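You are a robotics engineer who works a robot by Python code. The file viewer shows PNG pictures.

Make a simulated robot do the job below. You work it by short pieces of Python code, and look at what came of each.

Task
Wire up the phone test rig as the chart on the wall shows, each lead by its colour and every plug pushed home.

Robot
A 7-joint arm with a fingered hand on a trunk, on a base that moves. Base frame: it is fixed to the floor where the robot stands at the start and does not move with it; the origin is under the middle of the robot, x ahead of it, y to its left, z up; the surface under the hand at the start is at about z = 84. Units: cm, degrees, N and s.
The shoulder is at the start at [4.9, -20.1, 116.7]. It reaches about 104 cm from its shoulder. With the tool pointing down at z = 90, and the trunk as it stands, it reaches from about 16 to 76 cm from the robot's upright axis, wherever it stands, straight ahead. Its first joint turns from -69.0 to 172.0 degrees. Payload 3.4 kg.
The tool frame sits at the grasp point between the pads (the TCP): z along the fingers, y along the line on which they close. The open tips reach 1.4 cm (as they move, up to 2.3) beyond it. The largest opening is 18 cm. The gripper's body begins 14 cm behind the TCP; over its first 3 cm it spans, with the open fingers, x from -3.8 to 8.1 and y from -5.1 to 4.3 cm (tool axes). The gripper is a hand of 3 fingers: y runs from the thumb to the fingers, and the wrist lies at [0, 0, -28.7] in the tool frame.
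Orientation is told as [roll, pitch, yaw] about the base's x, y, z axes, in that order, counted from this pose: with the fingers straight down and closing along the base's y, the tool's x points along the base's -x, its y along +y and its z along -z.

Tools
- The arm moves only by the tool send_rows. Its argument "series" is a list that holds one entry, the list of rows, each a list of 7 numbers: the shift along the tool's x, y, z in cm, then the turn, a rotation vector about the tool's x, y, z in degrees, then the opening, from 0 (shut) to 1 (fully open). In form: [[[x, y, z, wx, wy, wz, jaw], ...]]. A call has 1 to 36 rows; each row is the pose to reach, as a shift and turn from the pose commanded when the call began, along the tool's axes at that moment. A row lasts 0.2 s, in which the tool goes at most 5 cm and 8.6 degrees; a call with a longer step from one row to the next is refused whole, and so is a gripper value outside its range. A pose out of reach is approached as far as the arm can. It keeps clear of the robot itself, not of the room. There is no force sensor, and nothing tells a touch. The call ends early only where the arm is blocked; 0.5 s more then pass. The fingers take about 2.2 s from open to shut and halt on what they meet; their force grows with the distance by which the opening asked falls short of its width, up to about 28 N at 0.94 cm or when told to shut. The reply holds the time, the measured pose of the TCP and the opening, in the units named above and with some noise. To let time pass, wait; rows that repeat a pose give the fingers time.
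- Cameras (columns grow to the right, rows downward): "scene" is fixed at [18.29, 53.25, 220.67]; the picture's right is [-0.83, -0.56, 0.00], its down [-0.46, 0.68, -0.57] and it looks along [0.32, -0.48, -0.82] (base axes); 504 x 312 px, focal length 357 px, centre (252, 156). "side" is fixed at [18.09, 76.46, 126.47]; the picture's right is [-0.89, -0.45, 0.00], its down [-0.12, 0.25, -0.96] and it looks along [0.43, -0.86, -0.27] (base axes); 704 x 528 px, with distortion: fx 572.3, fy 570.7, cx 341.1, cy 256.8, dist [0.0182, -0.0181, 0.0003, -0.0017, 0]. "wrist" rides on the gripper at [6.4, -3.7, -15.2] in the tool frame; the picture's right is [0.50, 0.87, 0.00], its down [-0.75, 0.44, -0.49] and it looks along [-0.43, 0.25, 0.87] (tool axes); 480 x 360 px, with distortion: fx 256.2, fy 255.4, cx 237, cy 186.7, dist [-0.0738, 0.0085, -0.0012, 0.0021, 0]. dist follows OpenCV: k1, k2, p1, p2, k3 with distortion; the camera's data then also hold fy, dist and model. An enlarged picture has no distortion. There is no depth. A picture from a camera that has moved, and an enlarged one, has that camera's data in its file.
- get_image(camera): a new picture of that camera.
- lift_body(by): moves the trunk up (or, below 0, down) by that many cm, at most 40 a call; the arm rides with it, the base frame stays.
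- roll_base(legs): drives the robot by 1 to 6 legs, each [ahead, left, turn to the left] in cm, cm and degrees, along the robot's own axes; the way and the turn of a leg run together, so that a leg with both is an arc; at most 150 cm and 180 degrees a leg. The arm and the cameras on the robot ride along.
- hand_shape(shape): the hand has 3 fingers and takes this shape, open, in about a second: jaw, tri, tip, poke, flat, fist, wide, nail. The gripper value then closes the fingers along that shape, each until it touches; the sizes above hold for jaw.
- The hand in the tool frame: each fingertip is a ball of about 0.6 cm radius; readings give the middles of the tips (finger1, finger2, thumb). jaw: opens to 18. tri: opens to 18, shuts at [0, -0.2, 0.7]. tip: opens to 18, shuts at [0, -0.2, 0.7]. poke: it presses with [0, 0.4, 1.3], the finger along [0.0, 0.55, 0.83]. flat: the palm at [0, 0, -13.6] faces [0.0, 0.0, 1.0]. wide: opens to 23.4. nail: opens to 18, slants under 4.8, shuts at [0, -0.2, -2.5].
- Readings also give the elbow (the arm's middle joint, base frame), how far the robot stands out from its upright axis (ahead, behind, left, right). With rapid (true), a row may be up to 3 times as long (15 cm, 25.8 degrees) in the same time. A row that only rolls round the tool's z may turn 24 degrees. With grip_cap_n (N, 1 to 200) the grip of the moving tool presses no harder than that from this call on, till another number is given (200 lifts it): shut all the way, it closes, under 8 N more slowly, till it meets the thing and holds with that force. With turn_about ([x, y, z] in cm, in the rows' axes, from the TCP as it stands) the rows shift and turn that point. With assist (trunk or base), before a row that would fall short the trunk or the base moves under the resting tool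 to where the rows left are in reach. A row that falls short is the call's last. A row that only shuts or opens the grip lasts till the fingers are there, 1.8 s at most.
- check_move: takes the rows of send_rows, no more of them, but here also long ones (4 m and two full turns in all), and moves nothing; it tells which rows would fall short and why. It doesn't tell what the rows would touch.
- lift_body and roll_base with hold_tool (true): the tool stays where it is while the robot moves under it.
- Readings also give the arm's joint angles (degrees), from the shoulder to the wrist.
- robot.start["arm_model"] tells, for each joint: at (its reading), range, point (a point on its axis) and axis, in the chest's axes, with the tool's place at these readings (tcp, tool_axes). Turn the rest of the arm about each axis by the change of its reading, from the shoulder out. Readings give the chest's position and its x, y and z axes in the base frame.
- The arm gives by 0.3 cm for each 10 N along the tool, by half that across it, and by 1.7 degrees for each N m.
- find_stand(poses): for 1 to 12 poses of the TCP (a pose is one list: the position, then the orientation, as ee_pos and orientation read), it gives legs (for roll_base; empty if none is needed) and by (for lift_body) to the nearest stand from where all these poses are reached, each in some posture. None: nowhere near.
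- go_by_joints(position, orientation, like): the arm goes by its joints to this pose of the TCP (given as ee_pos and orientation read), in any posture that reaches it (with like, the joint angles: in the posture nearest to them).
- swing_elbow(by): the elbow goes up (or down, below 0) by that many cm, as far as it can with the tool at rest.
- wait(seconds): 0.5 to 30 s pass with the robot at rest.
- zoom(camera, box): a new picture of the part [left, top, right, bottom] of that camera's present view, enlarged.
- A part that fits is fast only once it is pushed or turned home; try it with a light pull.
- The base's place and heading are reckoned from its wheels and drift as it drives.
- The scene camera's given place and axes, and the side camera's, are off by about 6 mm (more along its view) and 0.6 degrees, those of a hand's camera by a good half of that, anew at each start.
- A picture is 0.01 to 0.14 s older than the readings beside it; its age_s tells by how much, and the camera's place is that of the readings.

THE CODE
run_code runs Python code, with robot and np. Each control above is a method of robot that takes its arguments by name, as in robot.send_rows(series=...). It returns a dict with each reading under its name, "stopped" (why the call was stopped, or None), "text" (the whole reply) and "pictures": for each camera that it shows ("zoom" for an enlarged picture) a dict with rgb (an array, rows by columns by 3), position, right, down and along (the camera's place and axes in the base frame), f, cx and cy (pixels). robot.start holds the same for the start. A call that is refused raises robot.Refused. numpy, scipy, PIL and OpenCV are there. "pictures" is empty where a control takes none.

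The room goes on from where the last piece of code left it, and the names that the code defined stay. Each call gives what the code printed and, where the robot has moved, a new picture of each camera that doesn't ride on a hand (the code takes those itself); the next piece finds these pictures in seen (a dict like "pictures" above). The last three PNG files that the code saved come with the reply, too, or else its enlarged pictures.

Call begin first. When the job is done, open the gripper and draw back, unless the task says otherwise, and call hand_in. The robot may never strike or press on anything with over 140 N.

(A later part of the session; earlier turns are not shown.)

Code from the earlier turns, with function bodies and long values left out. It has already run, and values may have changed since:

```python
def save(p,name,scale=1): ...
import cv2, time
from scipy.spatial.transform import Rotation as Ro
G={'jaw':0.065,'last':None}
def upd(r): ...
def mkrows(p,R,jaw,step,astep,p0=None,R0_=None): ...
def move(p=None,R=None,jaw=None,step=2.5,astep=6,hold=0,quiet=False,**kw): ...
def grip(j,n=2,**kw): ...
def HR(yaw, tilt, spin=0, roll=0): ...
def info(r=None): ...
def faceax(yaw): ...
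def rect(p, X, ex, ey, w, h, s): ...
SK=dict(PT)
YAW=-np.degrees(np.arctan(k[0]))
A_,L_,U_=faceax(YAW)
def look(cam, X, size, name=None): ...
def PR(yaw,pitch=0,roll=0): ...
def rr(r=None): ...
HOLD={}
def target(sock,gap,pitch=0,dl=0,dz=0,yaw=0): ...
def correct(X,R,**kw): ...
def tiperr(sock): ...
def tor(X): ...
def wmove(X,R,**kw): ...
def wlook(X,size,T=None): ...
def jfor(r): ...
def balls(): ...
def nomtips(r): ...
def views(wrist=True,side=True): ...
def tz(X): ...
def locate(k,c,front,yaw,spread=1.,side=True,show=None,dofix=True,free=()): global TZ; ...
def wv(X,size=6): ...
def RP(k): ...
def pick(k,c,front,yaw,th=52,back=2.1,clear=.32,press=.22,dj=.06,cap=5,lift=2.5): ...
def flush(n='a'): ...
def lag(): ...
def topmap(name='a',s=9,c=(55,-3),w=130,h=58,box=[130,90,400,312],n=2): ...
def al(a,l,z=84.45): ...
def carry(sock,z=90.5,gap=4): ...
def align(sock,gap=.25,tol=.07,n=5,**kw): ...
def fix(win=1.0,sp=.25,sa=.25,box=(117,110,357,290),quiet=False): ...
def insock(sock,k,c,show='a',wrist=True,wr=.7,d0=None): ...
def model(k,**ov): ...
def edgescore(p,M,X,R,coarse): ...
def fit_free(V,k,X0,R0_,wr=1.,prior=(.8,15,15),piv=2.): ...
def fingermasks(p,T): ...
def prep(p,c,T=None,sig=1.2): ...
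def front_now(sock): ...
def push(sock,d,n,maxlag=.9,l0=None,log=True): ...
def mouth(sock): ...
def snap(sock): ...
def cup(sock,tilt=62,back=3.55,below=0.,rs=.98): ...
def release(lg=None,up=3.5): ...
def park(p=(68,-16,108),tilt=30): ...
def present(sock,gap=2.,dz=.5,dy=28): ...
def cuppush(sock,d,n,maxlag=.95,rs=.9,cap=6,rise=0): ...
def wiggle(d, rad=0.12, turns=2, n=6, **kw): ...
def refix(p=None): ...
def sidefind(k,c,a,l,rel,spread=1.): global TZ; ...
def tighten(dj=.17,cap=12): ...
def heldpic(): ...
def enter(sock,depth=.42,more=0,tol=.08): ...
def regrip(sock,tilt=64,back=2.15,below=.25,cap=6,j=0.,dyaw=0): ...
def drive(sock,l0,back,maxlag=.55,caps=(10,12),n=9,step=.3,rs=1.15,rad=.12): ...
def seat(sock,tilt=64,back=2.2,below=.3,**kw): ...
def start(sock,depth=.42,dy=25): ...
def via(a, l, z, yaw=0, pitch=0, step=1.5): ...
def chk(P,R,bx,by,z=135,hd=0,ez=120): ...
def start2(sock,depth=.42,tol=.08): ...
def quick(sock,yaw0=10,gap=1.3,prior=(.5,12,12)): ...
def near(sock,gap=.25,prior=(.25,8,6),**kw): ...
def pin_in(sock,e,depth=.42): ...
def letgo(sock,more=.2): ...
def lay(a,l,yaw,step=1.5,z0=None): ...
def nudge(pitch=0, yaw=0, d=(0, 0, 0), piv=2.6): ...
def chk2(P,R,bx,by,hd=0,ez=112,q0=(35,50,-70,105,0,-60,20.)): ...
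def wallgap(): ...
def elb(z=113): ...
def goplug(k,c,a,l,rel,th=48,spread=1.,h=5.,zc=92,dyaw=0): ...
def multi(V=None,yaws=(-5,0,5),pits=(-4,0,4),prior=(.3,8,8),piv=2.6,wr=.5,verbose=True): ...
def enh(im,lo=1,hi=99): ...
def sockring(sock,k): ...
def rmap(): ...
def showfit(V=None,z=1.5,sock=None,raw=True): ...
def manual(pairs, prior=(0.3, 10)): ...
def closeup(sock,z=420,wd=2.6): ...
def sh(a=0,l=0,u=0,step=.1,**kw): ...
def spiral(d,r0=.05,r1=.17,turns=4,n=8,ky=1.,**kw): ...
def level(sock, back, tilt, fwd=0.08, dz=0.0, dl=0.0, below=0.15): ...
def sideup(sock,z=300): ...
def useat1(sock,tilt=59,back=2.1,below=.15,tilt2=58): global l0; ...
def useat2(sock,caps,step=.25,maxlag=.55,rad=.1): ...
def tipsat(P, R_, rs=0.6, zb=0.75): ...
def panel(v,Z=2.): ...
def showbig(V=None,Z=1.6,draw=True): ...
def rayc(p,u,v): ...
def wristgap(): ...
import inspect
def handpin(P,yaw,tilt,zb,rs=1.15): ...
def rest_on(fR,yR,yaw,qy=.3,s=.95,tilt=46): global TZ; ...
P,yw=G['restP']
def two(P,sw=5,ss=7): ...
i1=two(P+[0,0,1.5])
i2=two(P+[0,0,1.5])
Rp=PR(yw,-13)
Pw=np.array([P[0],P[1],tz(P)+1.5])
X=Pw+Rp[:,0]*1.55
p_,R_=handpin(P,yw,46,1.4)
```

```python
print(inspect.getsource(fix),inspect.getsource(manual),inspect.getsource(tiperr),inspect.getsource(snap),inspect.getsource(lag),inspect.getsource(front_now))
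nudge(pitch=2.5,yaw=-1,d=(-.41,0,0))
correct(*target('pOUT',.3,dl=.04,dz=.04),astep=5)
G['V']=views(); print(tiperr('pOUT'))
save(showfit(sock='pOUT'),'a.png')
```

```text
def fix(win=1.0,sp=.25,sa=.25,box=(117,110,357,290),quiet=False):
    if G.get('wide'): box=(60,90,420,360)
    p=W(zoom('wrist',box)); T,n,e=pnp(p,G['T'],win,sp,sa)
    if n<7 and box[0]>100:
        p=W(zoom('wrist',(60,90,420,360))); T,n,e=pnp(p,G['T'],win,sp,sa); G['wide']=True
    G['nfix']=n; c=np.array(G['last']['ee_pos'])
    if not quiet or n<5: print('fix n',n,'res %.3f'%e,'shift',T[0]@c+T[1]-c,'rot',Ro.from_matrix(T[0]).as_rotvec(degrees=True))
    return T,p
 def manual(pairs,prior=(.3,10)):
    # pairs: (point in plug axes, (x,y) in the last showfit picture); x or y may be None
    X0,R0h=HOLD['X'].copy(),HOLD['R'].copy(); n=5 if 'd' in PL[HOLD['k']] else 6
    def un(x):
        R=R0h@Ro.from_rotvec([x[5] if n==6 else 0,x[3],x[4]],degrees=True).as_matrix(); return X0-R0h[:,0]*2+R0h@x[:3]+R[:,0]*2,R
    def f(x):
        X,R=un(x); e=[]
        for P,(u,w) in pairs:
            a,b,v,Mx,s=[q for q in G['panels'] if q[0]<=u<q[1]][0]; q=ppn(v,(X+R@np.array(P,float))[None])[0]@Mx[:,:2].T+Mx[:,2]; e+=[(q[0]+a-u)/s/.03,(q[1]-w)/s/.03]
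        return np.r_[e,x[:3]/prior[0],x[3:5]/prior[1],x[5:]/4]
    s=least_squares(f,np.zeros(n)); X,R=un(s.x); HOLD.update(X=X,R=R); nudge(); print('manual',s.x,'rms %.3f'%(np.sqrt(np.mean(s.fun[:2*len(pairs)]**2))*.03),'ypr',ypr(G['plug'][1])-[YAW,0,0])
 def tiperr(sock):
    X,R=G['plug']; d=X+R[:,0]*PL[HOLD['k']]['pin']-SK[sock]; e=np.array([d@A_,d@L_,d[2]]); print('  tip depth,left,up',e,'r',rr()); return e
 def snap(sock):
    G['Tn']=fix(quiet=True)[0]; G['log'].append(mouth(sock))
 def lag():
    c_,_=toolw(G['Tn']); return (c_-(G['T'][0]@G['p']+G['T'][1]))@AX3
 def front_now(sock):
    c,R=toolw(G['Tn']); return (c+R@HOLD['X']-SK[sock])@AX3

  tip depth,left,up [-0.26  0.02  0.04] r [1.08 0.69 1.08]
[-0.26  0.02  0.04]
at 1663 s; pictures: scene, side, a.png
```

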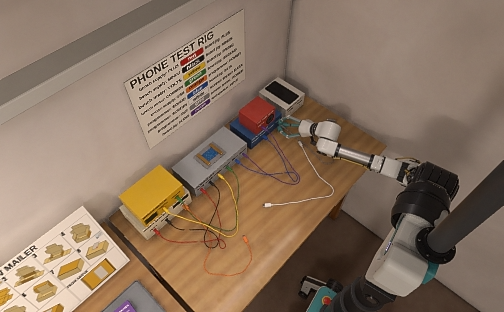

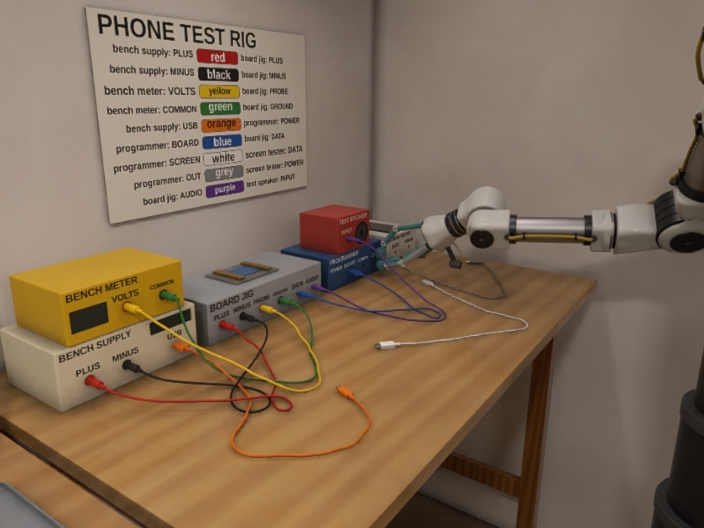

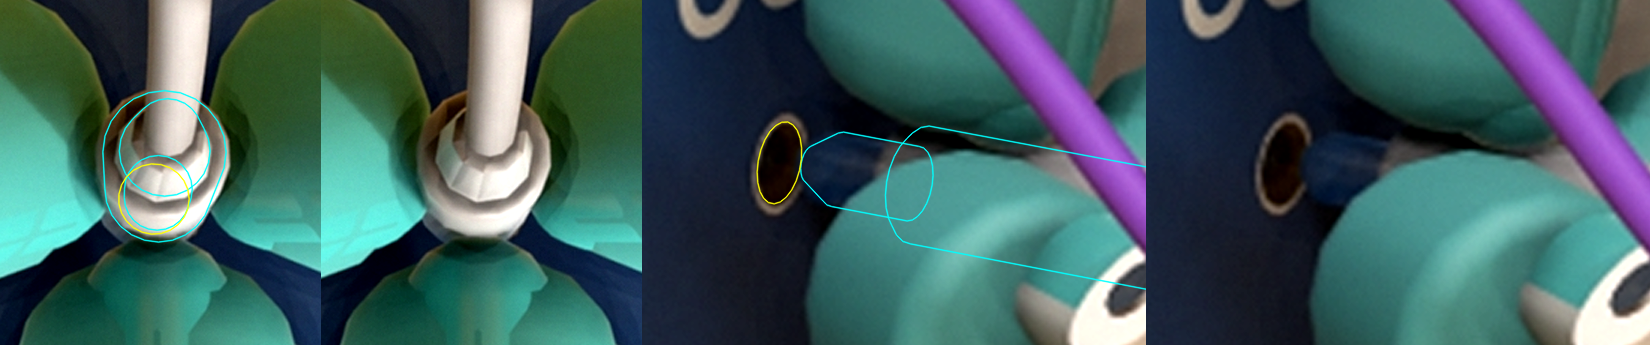

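```python
sh(.15,.02,0)
spiral(.6,r0=.03,r1=.08,turns=3)
G['V']=views(); print(tiperr('pOUT'),lag())
save(showfit(sock='pOUT'),'a.png')
```

```text
tip depth,left,up [0.27 0.05 0.08] r [1.08 0.57 1.08]
[0.27 0.05 0.08] [-0.1  -0.26  0.06]
at 1669 s; pictures: scene, side, a.png
```

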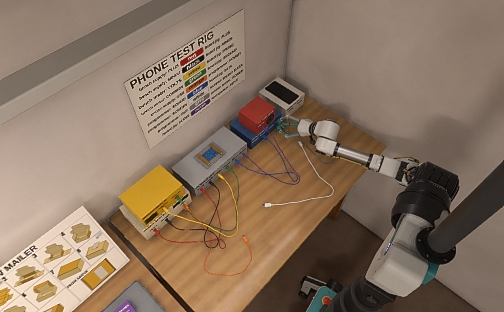

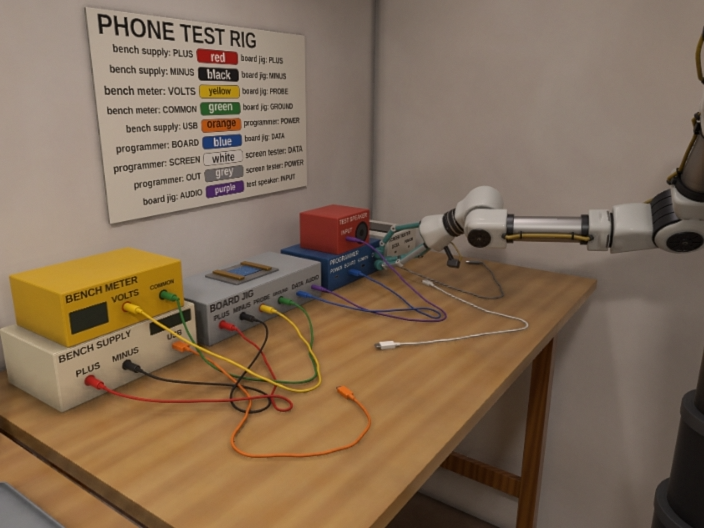

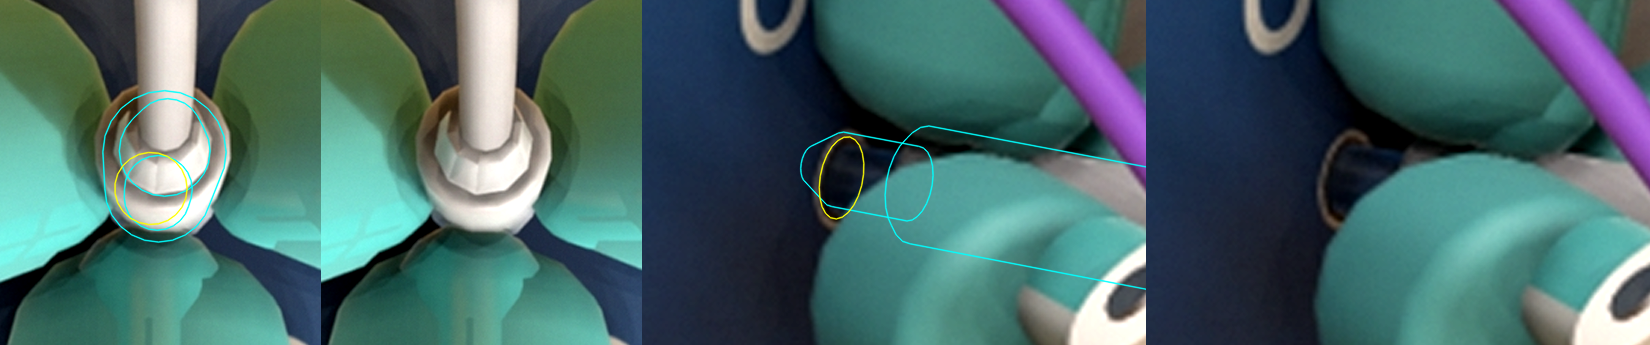

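```python
def tiltnow(): return np.degrees(np.arccos(-G['R'][2,2]))
def lean(da,rs=1.08,adv_=0.,step=1.5):
    # turn the hand about the pinch line; da>0 leans it farther back
    t=nomtips(rs); m=(t[0]+t[2])/2; Pp=G['p']+G['R']@m; Tt=G['T'][0].T
    D=Ro.from_rotvec(-(Tt@L_)*da,degrees=True).as_matrix(); Rn=D@G['R']
    move(Pp-Rn@m+Tt@A_*adv_,Rn,astep=step,step=.1,quiet=True)
    Rw=G['T'][0]@G['R']; ax=Rw.T@L_; Dh=Ro.from_rotvec(ax*da,degrees=True).as_matrix(); HOLD.update(X=m+Dh@(HOLD['X']-m),R=Dh@HOLD['R'])
print(tiltnow()); lean(64-tiltnow()); print(tiltnow(),rr())
spiral(.2,r0=.04,r1=.07,turns=2)
G['V']=views(); print(tiperr('pOUT'),lag())
save(showfit(sock='pOUT'),'a.png')
```

```text
58.3564841725185
63.99907347096842 [1.08 0.63 0.96]
  tip depth,left,up [0.49 0.05 0.07] r [1.08 0.58 0.96]
[0.49 0.05 0.07] [-0.08 -0.26  0.05]
at 1674 s; pictures: scene, side, a.png
```

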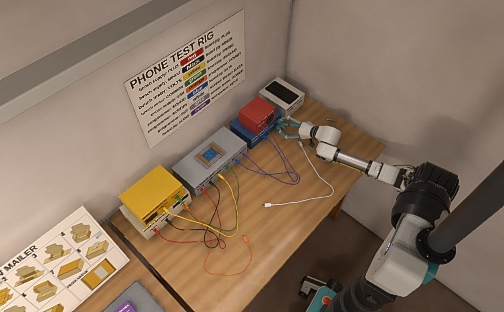

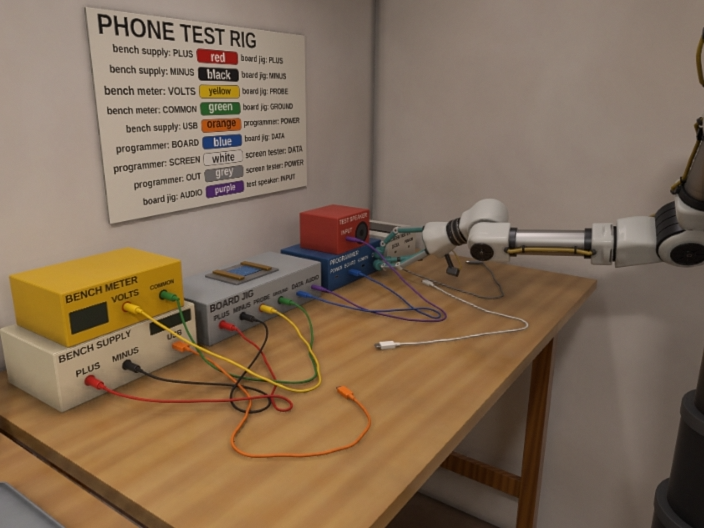

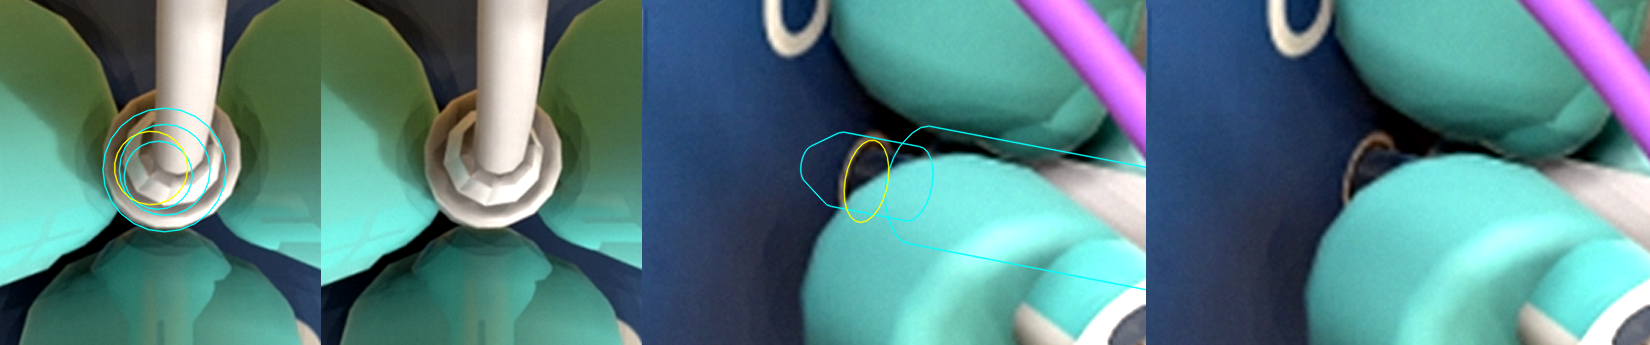

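```python
G['log']=[]
g=letgo('pOUT',more=0)
G['log'].append(cv2.resize(look('side',SK['pOUT']-A_*1.5,7)['rgb'],(307,230)))
flush()
```

```text
pOUT gap 0.61 (depth 0.33) yaw 0.9 pitch 11.7 roll 0.0 off [0.05 0.05] [1.04, 0.14] [0.0, 0.0]
at 1676 s; pictures: scene, side, a.png
```

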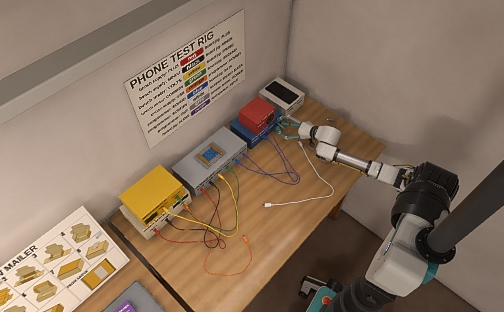

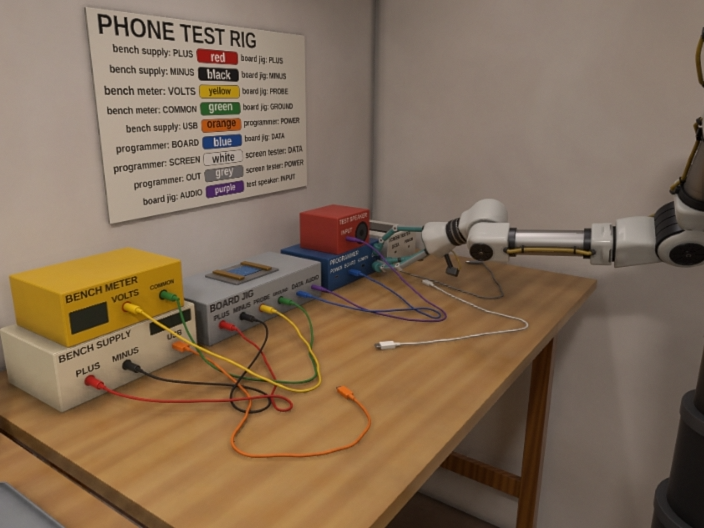

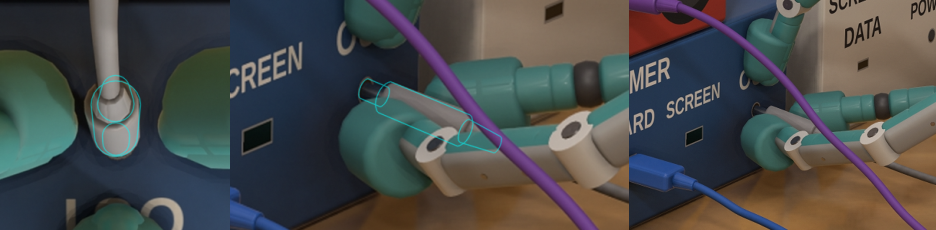

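```python
g=seat('pOUT',tilt=63,below=.3,maxlag=.5); print(g)
```

```text
regrip (array([0.  , 0.04, 0.01]), 1) [0.94 1.04 1.03]
  gap 0.22 lag [-0.17 -0.06  0.05] lz [-0.   -0.23] [0.94 0.74 0.94]
  gap 0.07 lag [-0.31 -0.11  0.03] lz [-0.05 -0.25] [1.06 0.74 0.95]
  gap -0.27 lag [-0.28 -0.07  0.04] lz [-0.02 -0.24] [1.06 0.74 0.98]
  gap -0.42 lag [-0.43 -0.03  0.03] lz [ 0.03 -0.25] [0.96 0.61 0.95]
  gap -0.50 lag [-0.65  0.04  0.02] lz [ 0.09 -0.26] [0.96 0.62 1.05]
pOUT gap 0.02 (depth 0.92) yaw -1.0 pitch -1.2 roll 0.0 off [0.04 0.04] [0.65, 0.64] [0.0, 0.0]
0.022552397896858256
at 1702 s; pictures: scene, side, a.png
```

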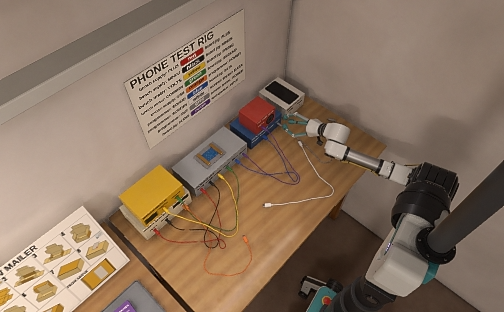

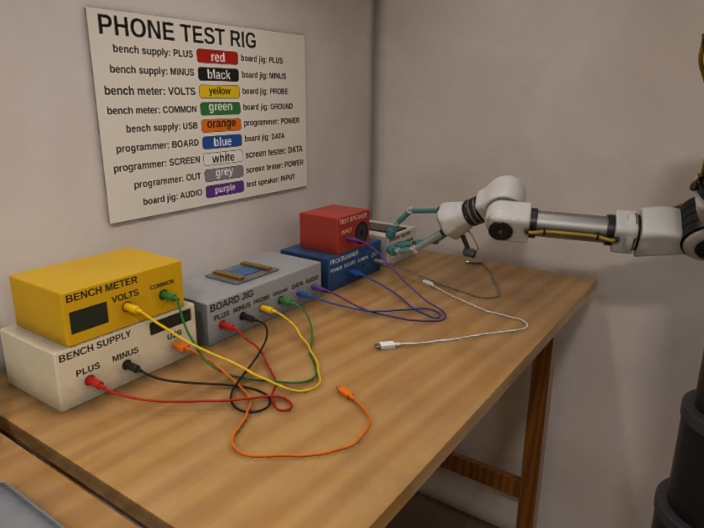

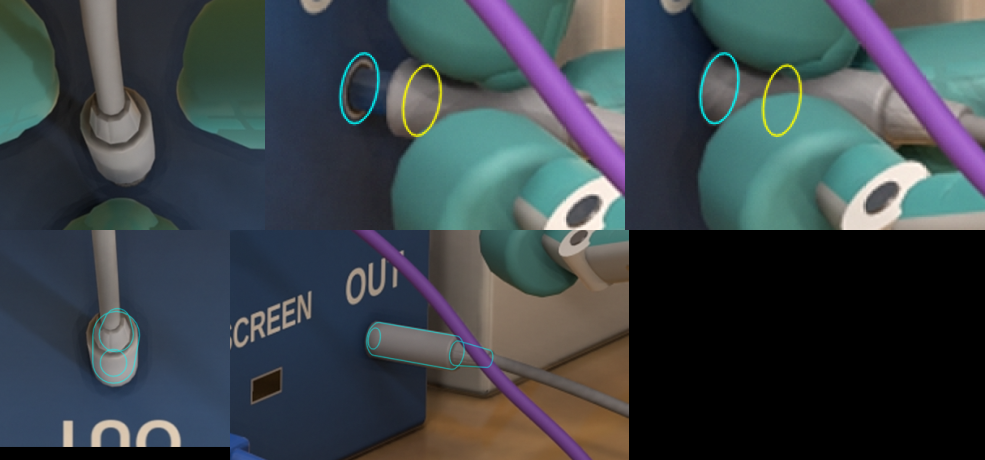

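```python
wmove(al(62,-46,98),HR(YAW-10,40,-30),quiet=True); info(); print(wristgap())
a=robot.get_image(camera='wrist')['pictures']['wrist']['rgb']
v=look('side',al(60,-50,84.3),40)
save(np.hstack([cv2.resize(a,(704,528),interpolation=cv2.INTER_CUBIC),cv2.resize(v['rgb'],(704,528))]),'b.png')
rmap()
```

```text
[-23.4, 58.8, 17.2, 118.5, 36.0, -63.0, -20.6] el [1.31, -50.09, 115.7] out [54.2, 28.6, 27.1, 63.0] base [2.94, 3.29, 0.6] ch [3.47, 2.66, 134.63]
wrist l -43.1, most right y -59.7 (wall at wrist -69.7), elbow gap 5.2
at 1704 s; pictures: scene, side, b.png, a.png
```

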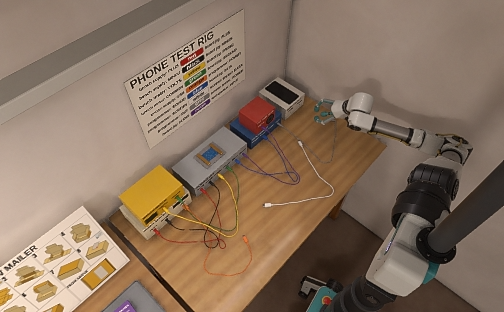

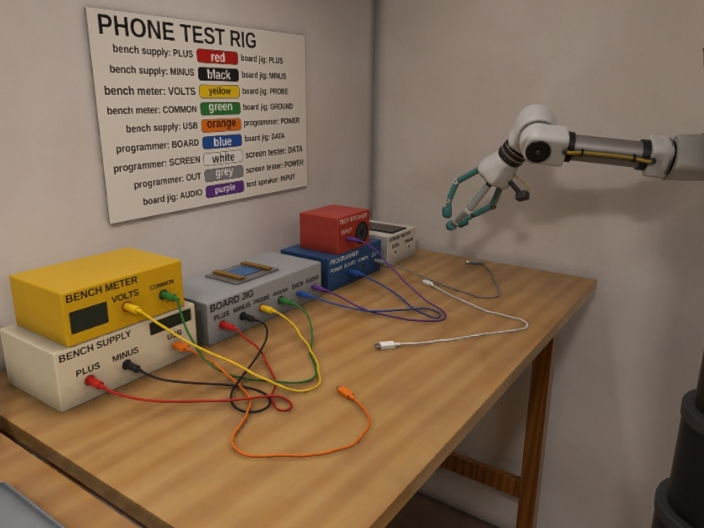

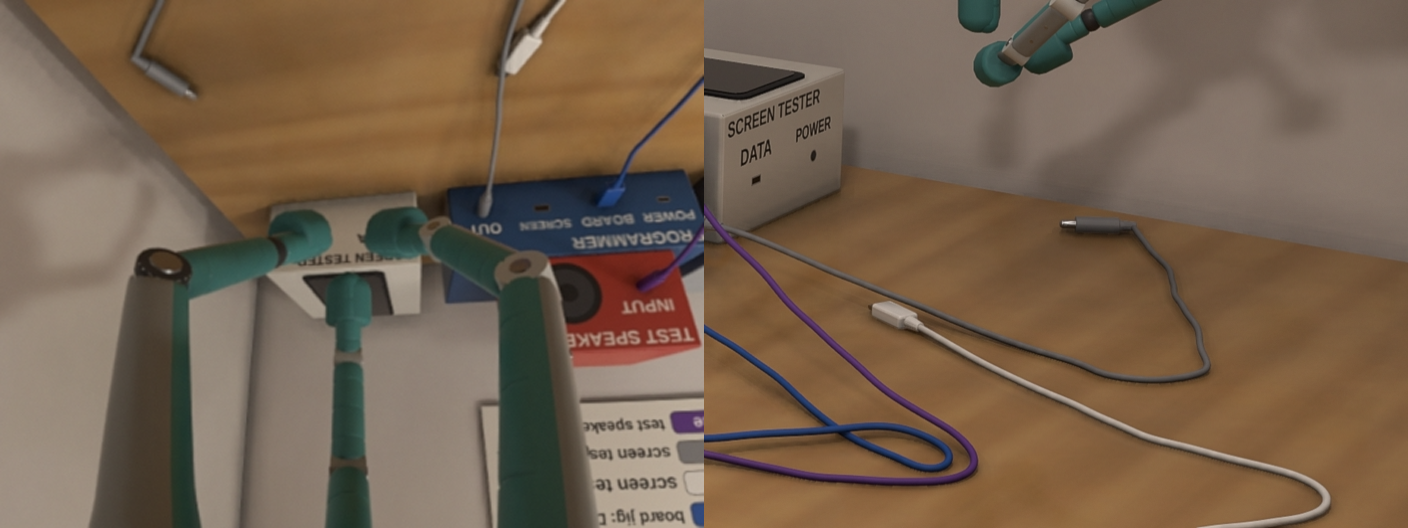

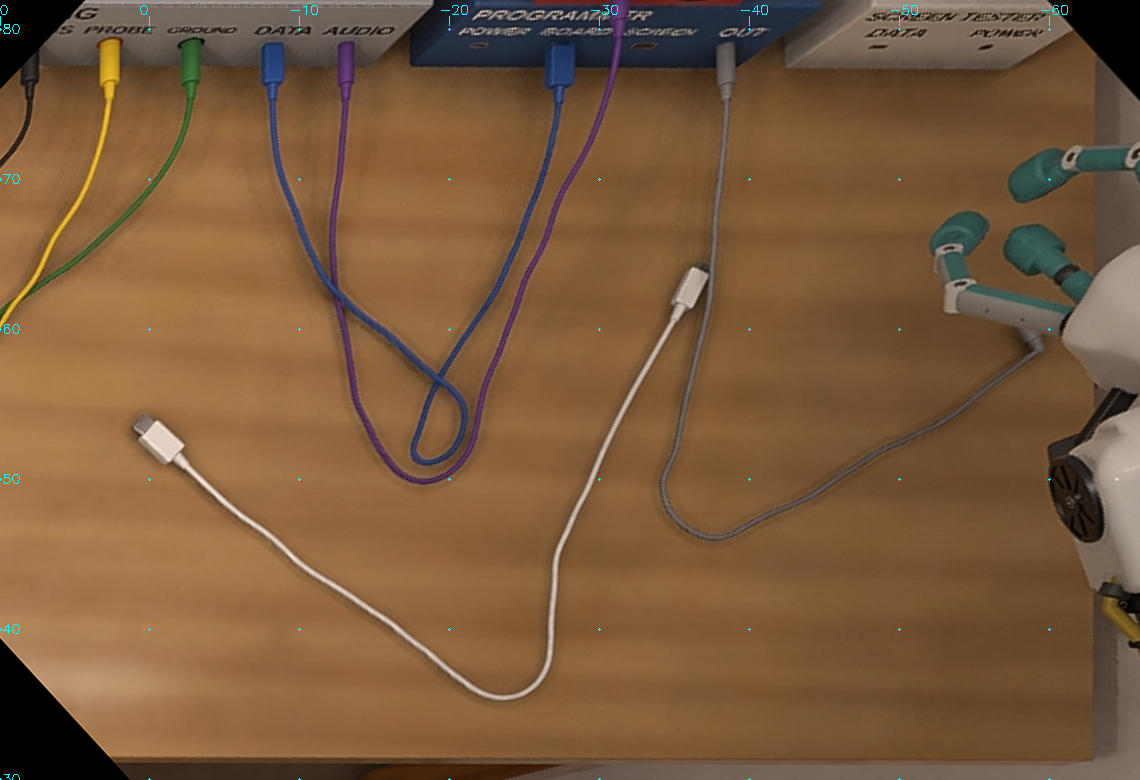

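```python
def wmap(c,w=14,h=12,s=35,cam='wrist',z=.25,T=None,size=None):
    X=al(c[0],c[1]); X[2]=tz(X)+z
    m=wlook(X,size or w*1.5,T) if cam=='wrist' else look('side',X,size or w*1.4)
    im=rect(m,X,-L_,-A_,w,h,s).copy()
    for l in range(int(c[1]-w/2),int(c[1]+w/2)+1):
        x=int((im.shape[1]-1)/2-(l-c[1])*s)
        if l%2==0: cv2.putText(im,str(l),(x-12,12),0,.4,(0,255,255),1)
        for a in range(int(c[0]-h/2),int(c[0]+h/2)+1):
            y=int((im.shape[0]-1)/2-(a-c[0])*s)
            if l%2==0 and a%2==0: cv2.circle(im,(x,y),1,(0,255,255),-1); cv2.putText(im,str(a),(2,y+4),0,.4,(0,255,255),1)
    return im
Pc=al(55.3,-54.8); ywc=YAW-52
p_,R_=handpin(Pc,ywc,42,6)
print(robot.check_move(series=[mkrows(tor(p_),G['T'][0].T@R_,G['jaw'],50,90)])['text'][:300])
wmove(p_,R_,quiet=True); info(); print(wristgap())
save(np.hstack([wmap((57,-55)),wmap((57,-55),cam='side')]),'a.png')
```

```text
every row is in reach
fingertips at the last pose, as now bent (base frame): [[48.4, -61.9, 89.8], [48.1, -64.1, 91.4], [46.0, -63.3, 89.7]]
[-15.1, 43.7, 8.3, 110.7, 4.8, -80.0, 10.6] el [1.55, -43.4, 107.03] out [46.2, 28.7, 27.1, 69.2] base [2.95, 3.28, 0.6] ch [3.44, 2.7, 134.63]
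wrist l -39.8, most right y -65.9 (wall at wrist -69.7), elbow gap 11.8
at 1706 s; pictures: scene, side, a.png
```

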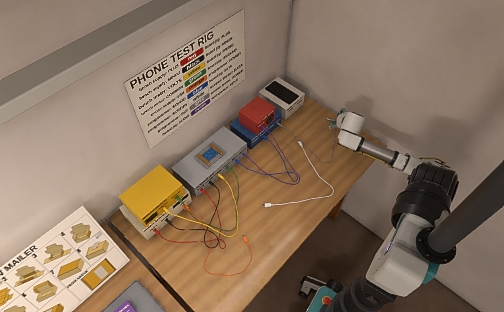

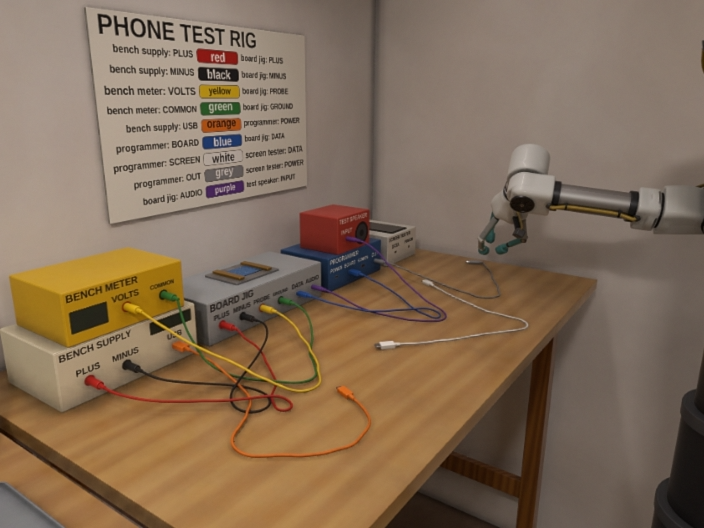

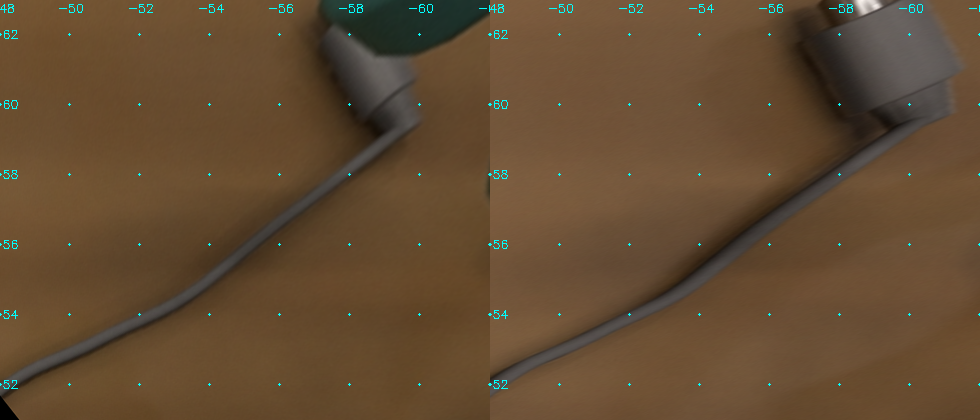

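```python
Pc=al(55.6,-54.85); TZ=tz(Pc)
grip(jfor(1.3),grip_cap_n=200)
wmove(*handpin(Pc,ywc,42,2.0,rs=1.),step=1.2,quiet=True)
wmove(*handpin(Pc,ywc,42,.5,rs=1.),step=.3,quiet=True); print(balls(),np.array(G['last']['ee_pos'])-G['p'])
G['Tn']=G['T']; i1=wv(Pc+[0,0,.3],7)
grip(0.,3,grip_cap_n=5); print(rr(),balls()); i2=wv(Pc+[0,0,.3],7)
P2=Pc-faceax(ywc)[0]*5
wmove(*handpin(P2,ywc,42,.52,rs=1.),step=.7,quiet=True); print(rr(),balls()); i3=wv(P2+[0,0,.3],7)
v=look('side',al(57,-53,84.3),22)
save(np.hstack([i1,i2,i3,cv2.resize(v['rgb'],(347,260))]),'a.png')
```

```text
[0.59 1.98 0.73] [ 0.05 -0.19  0.23]
[0.58 0.64 0.35] [0.68 1.24 0.7 ]
[0.7  0.64 0.31] [0.77 1.19 0.77]
at 1714 s; pictures: scene, side, a.png
```

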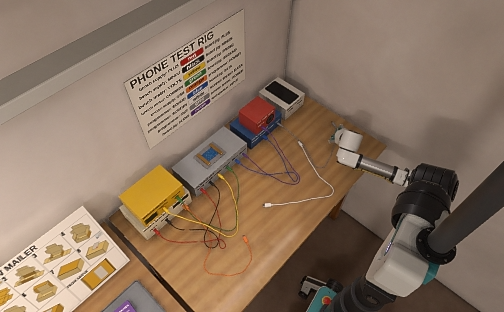

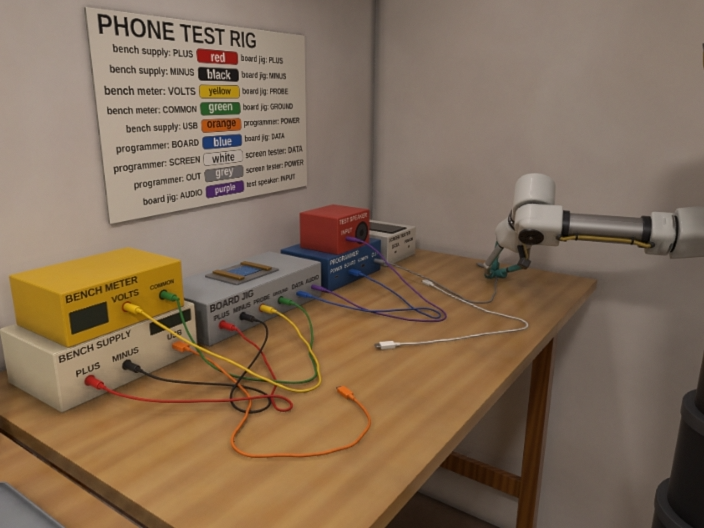

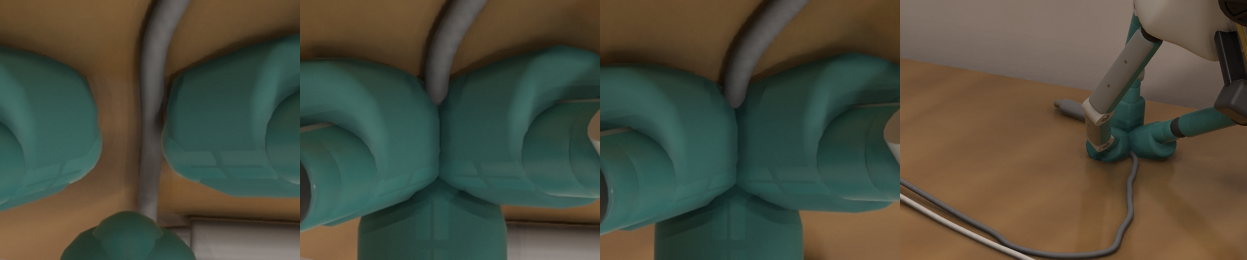

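```python
wmove(*handpin(al(51,-47.5),YAW-48,42,.55,rs=1.),step=.8,quiet=True)
wmove(*handpin(al(48.5,-46),YAW-38,42,.55,rs=1.),step=.8,quiet=True); print(rr(),balls())
grip(jfor(1.6),grip_cap_n=200); move(G['p']+[0,0,5],step=1.2,quiet=True)
wmove(*handpin(al(57,-47),YAW-30,42,9),quiet=True); info(); print(wristgap())
a=robot.get_image(camera='wrist')['pictures']['wrist']['rgb']
save(np.hstack([wmap((55,-44),w=26,h=22,s=22),cv2.resize(a,(645,484),interpolation=cv2.INTER_CUBIC)[:484]]) if wmap((55,-44),w=26,h=22,s=22).shape[0]==484 else wmap((55,-44),w=26,h=22,s=22),'a.png')
```

```text
[0.6  0.64 0.31] [0.74 1.22 0.79]
[-24.2, 51.0, 9.5, 121.6, 13.4, -71.6, 2.8] el [-0.91, -46.98, 111.73] out [48.7, 28.7, 27.1, 61.4] base [2.95, 3.28, 0.5] ch [3.44, 2.7, 134.75]
wrist l -37.7, most right y -58.1 (wall at wrist -69.3), elbow gap 7.9
at 1724 s; pictures: scene, side, a.png
```

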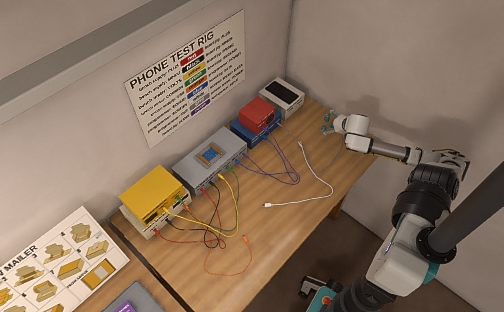

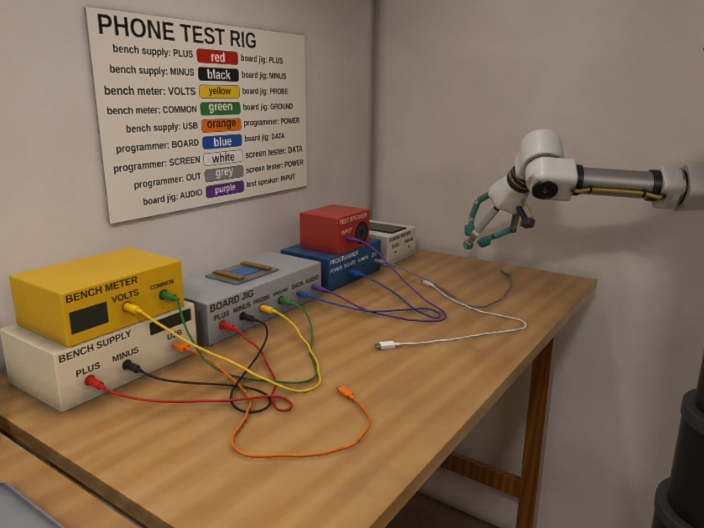

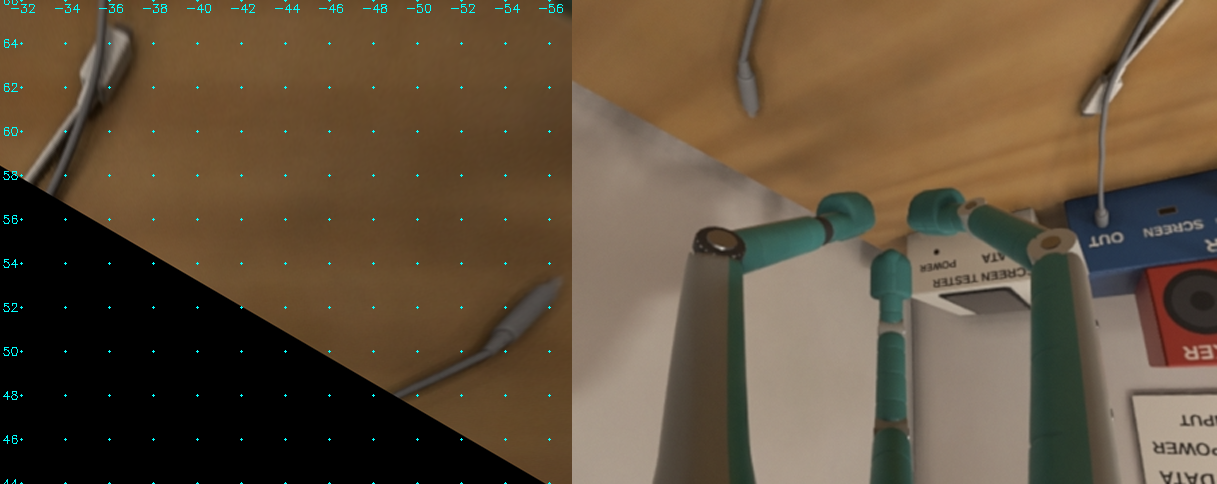

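```python
topmap(c=(56,-34),w=60,h=50,s=17,box=[250,100,390,230])
```

```text
at 1727 s; pictures: a.png
```

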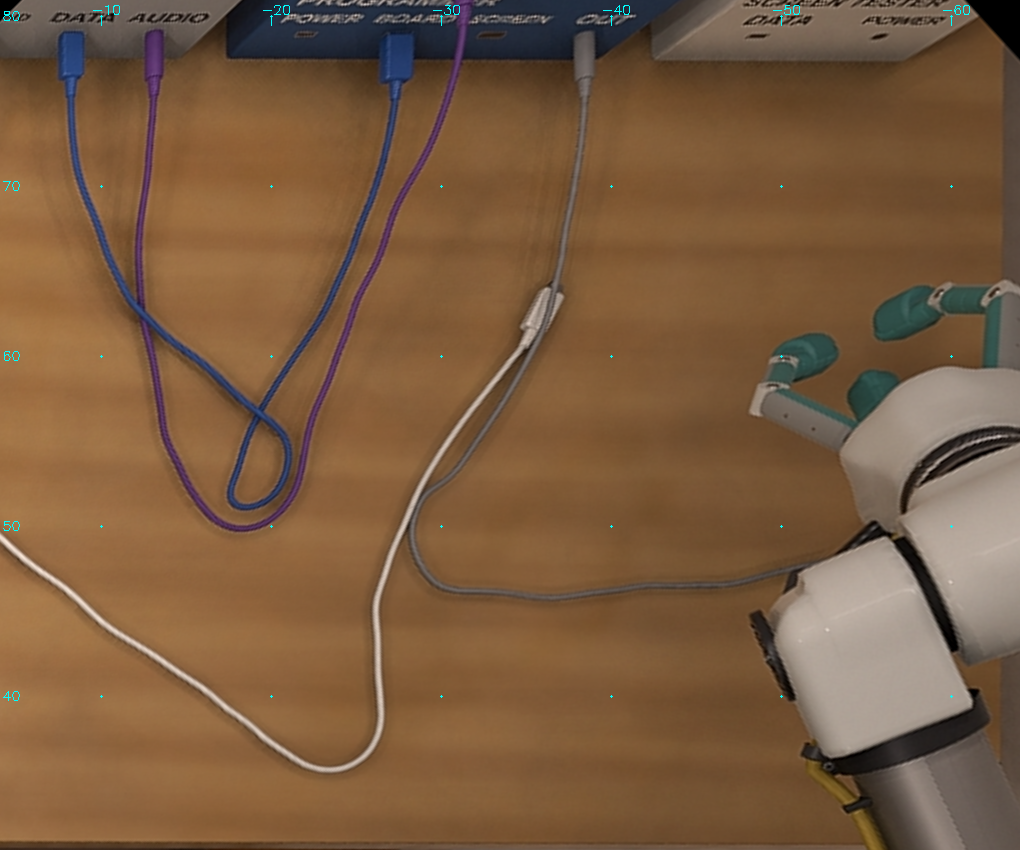

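```python
f,y=goplug('bar','grey',52.7,-55.9,-45,th=50,spread=1.,h=4.5,zc=91)
print(f@A_,f@L_,y-YAW, wristgap())
```

```text
side: a,l 51.2 -57.8 rel yaw -42.5 score 1.12
[-33.9, 37.9, 18.1, 116.2, -4.4, -61.5, 7.6] el [-8.25, -40.97, 108.32] out [39.8, 28.7, 27.1, 69.4] base [2.94, 3.28, 0.5] ch [3.38, 2.59, 134.85]
wall gap 12.8
plug [ 41.83 -64.62  84.39] (a,l 51.0 -57.7) yaw -51.2 score 1.09 {}
50.996188045246406 -57.66505033084265 -42.66728546049673 wrist l -41.7, most right y -66.1 (wall at wrist -68.2), elbow gap 12.8
at 1732 s; pictures: scene, side, a.png
```

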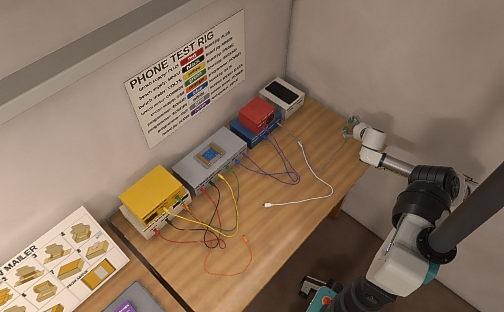

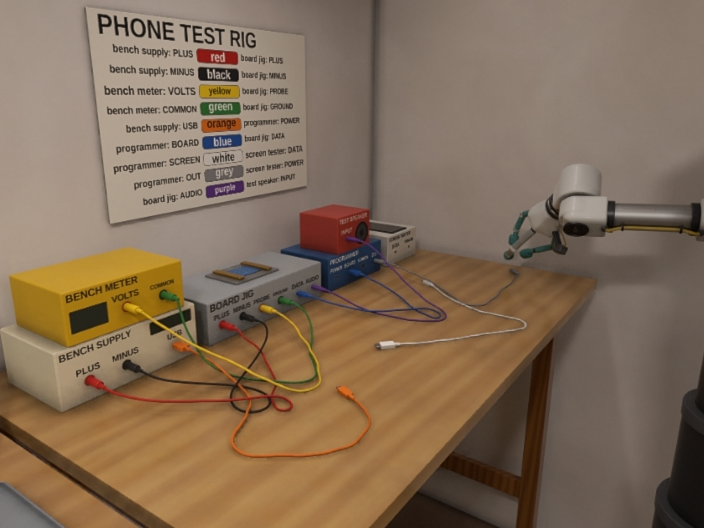

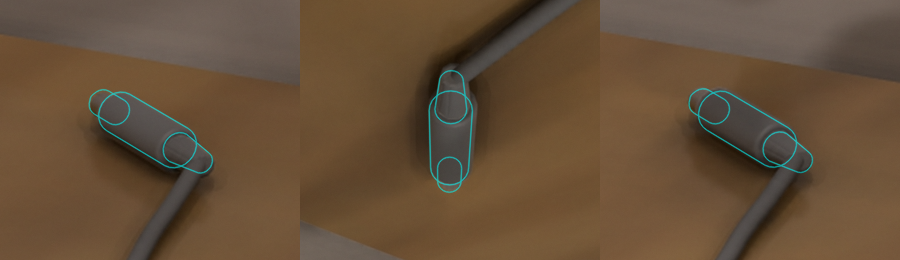

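```python
f,y=locate('bar','grey',f,y,spread=.5,dofix=False)
G['pics']=[]
pick('bar','grey',f,y,th=50,back=1.6,press=.3,dj=.07,cap=2.5,lift=.6)
z=tz(f)+.45
via(60,-54,z+.4,yaw=-30,step=3.5)
via(73,-53,z+.4,yaw=-15,step=3.5)
via(69,-51,z+.15,yaw=-15,step=2)
grip(jfor(1.6),grip_cap_n=200); move(G['p']+[0,0,4],step=1.2,quiet=True); print(wristgap())
wmove(*handpin(al(60,-50),YAW-20,42,10),quiet=True)
topmap(name='b',c=(58,-38),w=52,h=44,s=17,box=[270,100,390,220])
```

```text
plug [ 41.8  -64.31  84.39] (a,l 50.9 -57.4) yaw -52.1 score 0.97 {}
centre 0.16 axial 0.06 yaw -1.6 sc 1.05; ez -0.06 down [-0.12 -0.25  0.33] [0.66 2.52 0.71] [1.63 1.61 1.53]
closed [1.13 0.8  0.99] lifted [1.05 0.8  0.99]
via 60 -54 84.79135960503251 [1.05 0.8  0.99]
via 73 -53 84.79135960503251 [1.05 0.8  0.99]
via 69 -51 84.54135960503251 [1.05 0.8  0.99]
wrist l -45.4, most right y -64.2 (wall at wrist -70.1), elbow gap 6.1
at 1750 s; pictures: scene, side, a.png, b.png
```

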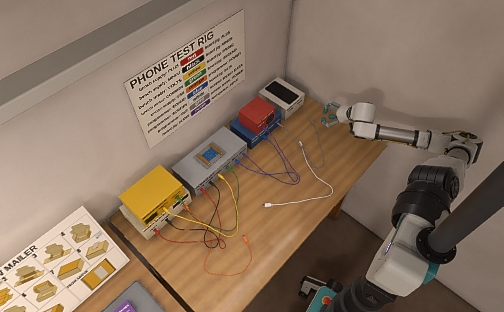

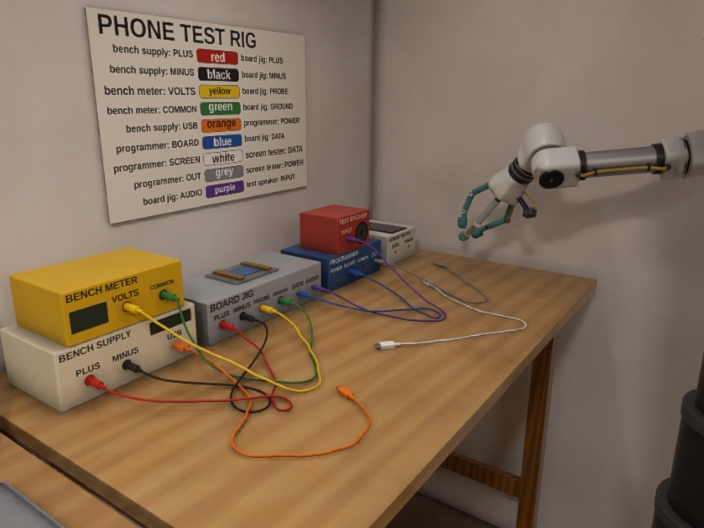

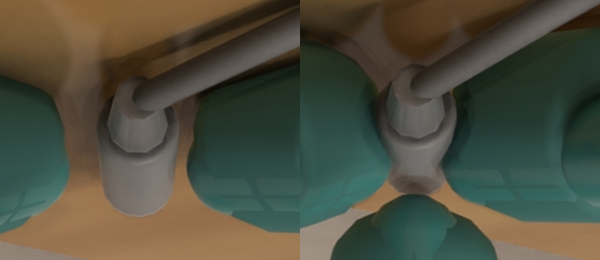

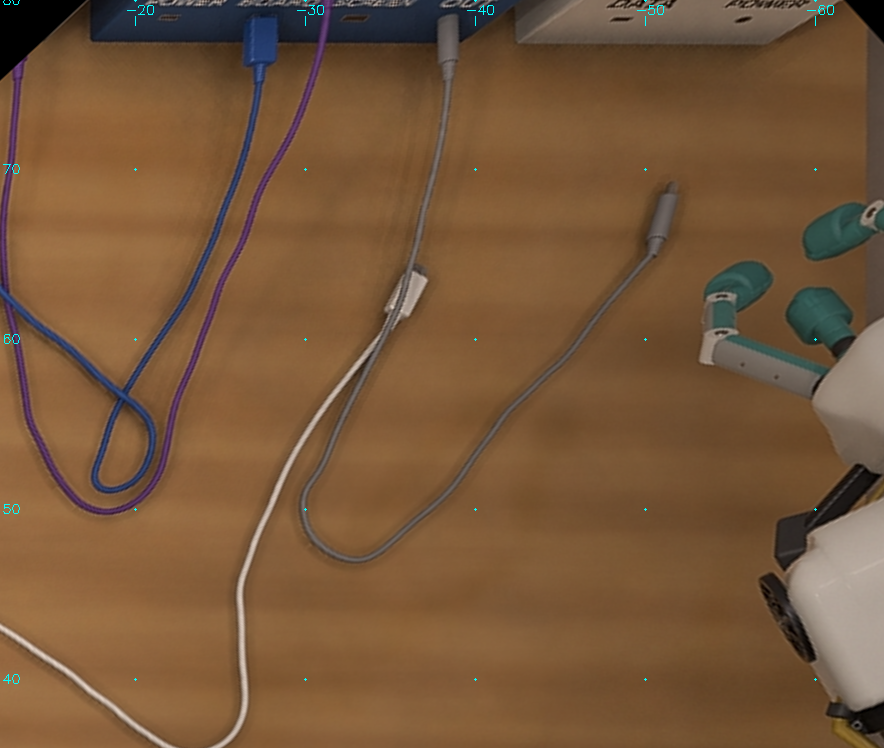

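```python
Pc=al(50,-30)
wmove(*handpin(Pc,YAW-5,40,5),quiet=True); info(); print(wristgap())
grip(jfor(1.25))
save(np.hstack([wmap((51,-30),w=12,h=12),wmap((51,-30),w=12,h=12,cam='side')]),'a.png')
```

```text
[-36.8, 52.3, -0.9, 135.3, 5.0, -60.7, -1.0] el [-5.84, -46.86, 113.64] out [44.8, 28.7, 27.1, 59.8] base [2.94, 3.28, 0.6] ch [3.35, 2.7, 134.76]
wrist l -29.0, most right y -56.5 (wall at wrist -68.2), elbow gap 7.3
at 1754 s; pictures: scene, side, a.png
```

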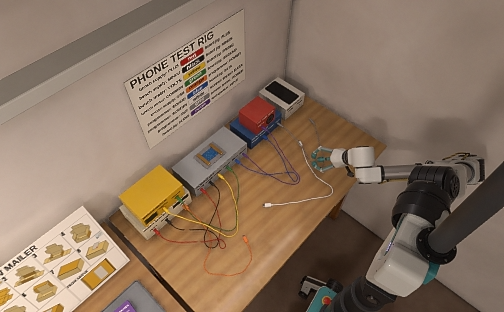

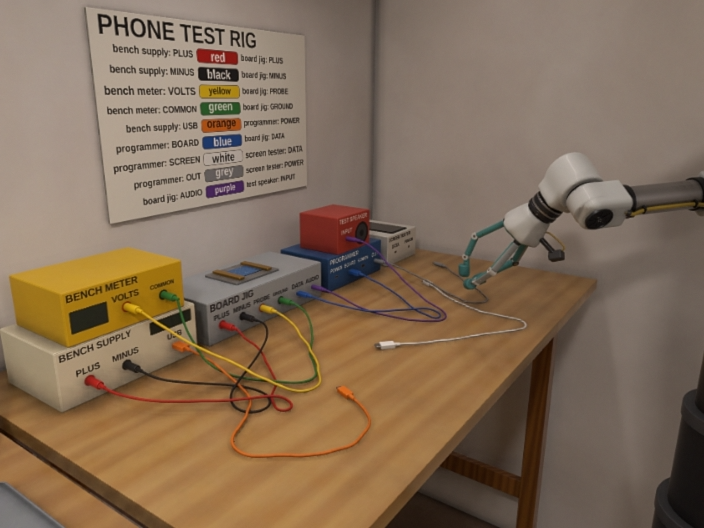

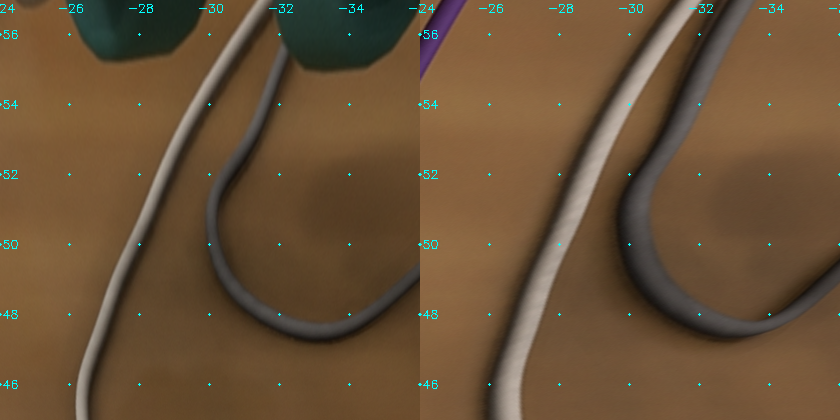

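```python
Pc=al(50,-30.35); TZ=tz(Pc); ywc=YAW-5
grip(jfor(1.1),grip_cap_n=200)
wmove(*handpin(Pc,ywc,40,1.8,rs=1.),step=1.2,quiet=True)
wmove(*handpin(Pc,ywc,40,.52,rs=1.),step=.3,quiet=True); print(balls(),np.array(G['last']['ee_pos'])-G['p'])
grip(0.,3,grip_cap_n=4); G['Tn']=G['T']; i1=wv(Pc+[0,0,.3],7)
for a,l in((49.6,-35),(50,-41)): wmove(*handpin(al(a,l),ywc,40,.56,rs=1.),step=.9,quiet=True)
print(rr(),balls()); i2=wv(al(50,-41,84.2),7)
grip(jfor(1.6),grip_cap_n=200); move(G['p']+[0,0,4],step=1.2,quiet=True)
wmove(*handpin(al(62,-42),YAW-20,42,10),quiet=True); info(); print(wristgap())
a=robot.get_image(camera='wrist')['pictures']['wrist']['rgb']
v=look('side',al(60,-42,84.3),34)
save(np.hstack([cv2.resize(a,(704,528),interpolation=cv2.INTER_CUBIC),cv2.resize(v['rgb'],(704,528))]),'b.png')
```

```text
[0.83 1.83 0.71] [-0.04 -0.1   0.25]
[0.58 0.57 0.28] [0.73 1.12 0.75]
[-18.9, 66.0, -3.3, 119.8, 18.6, -62.7, 9.8] el [3.8, -51.6, 118.95] out [54.6, 28.6, 27.1, 64.3] base [2.95, 3.28, 0.5] ch [3.49, 2.57, 134.74]
wrist l -35.7, most right y -61.0 (wall at wrist -69.9), elbow gap 4.0
at 1768 s; pictures: scene, side, b.png
```

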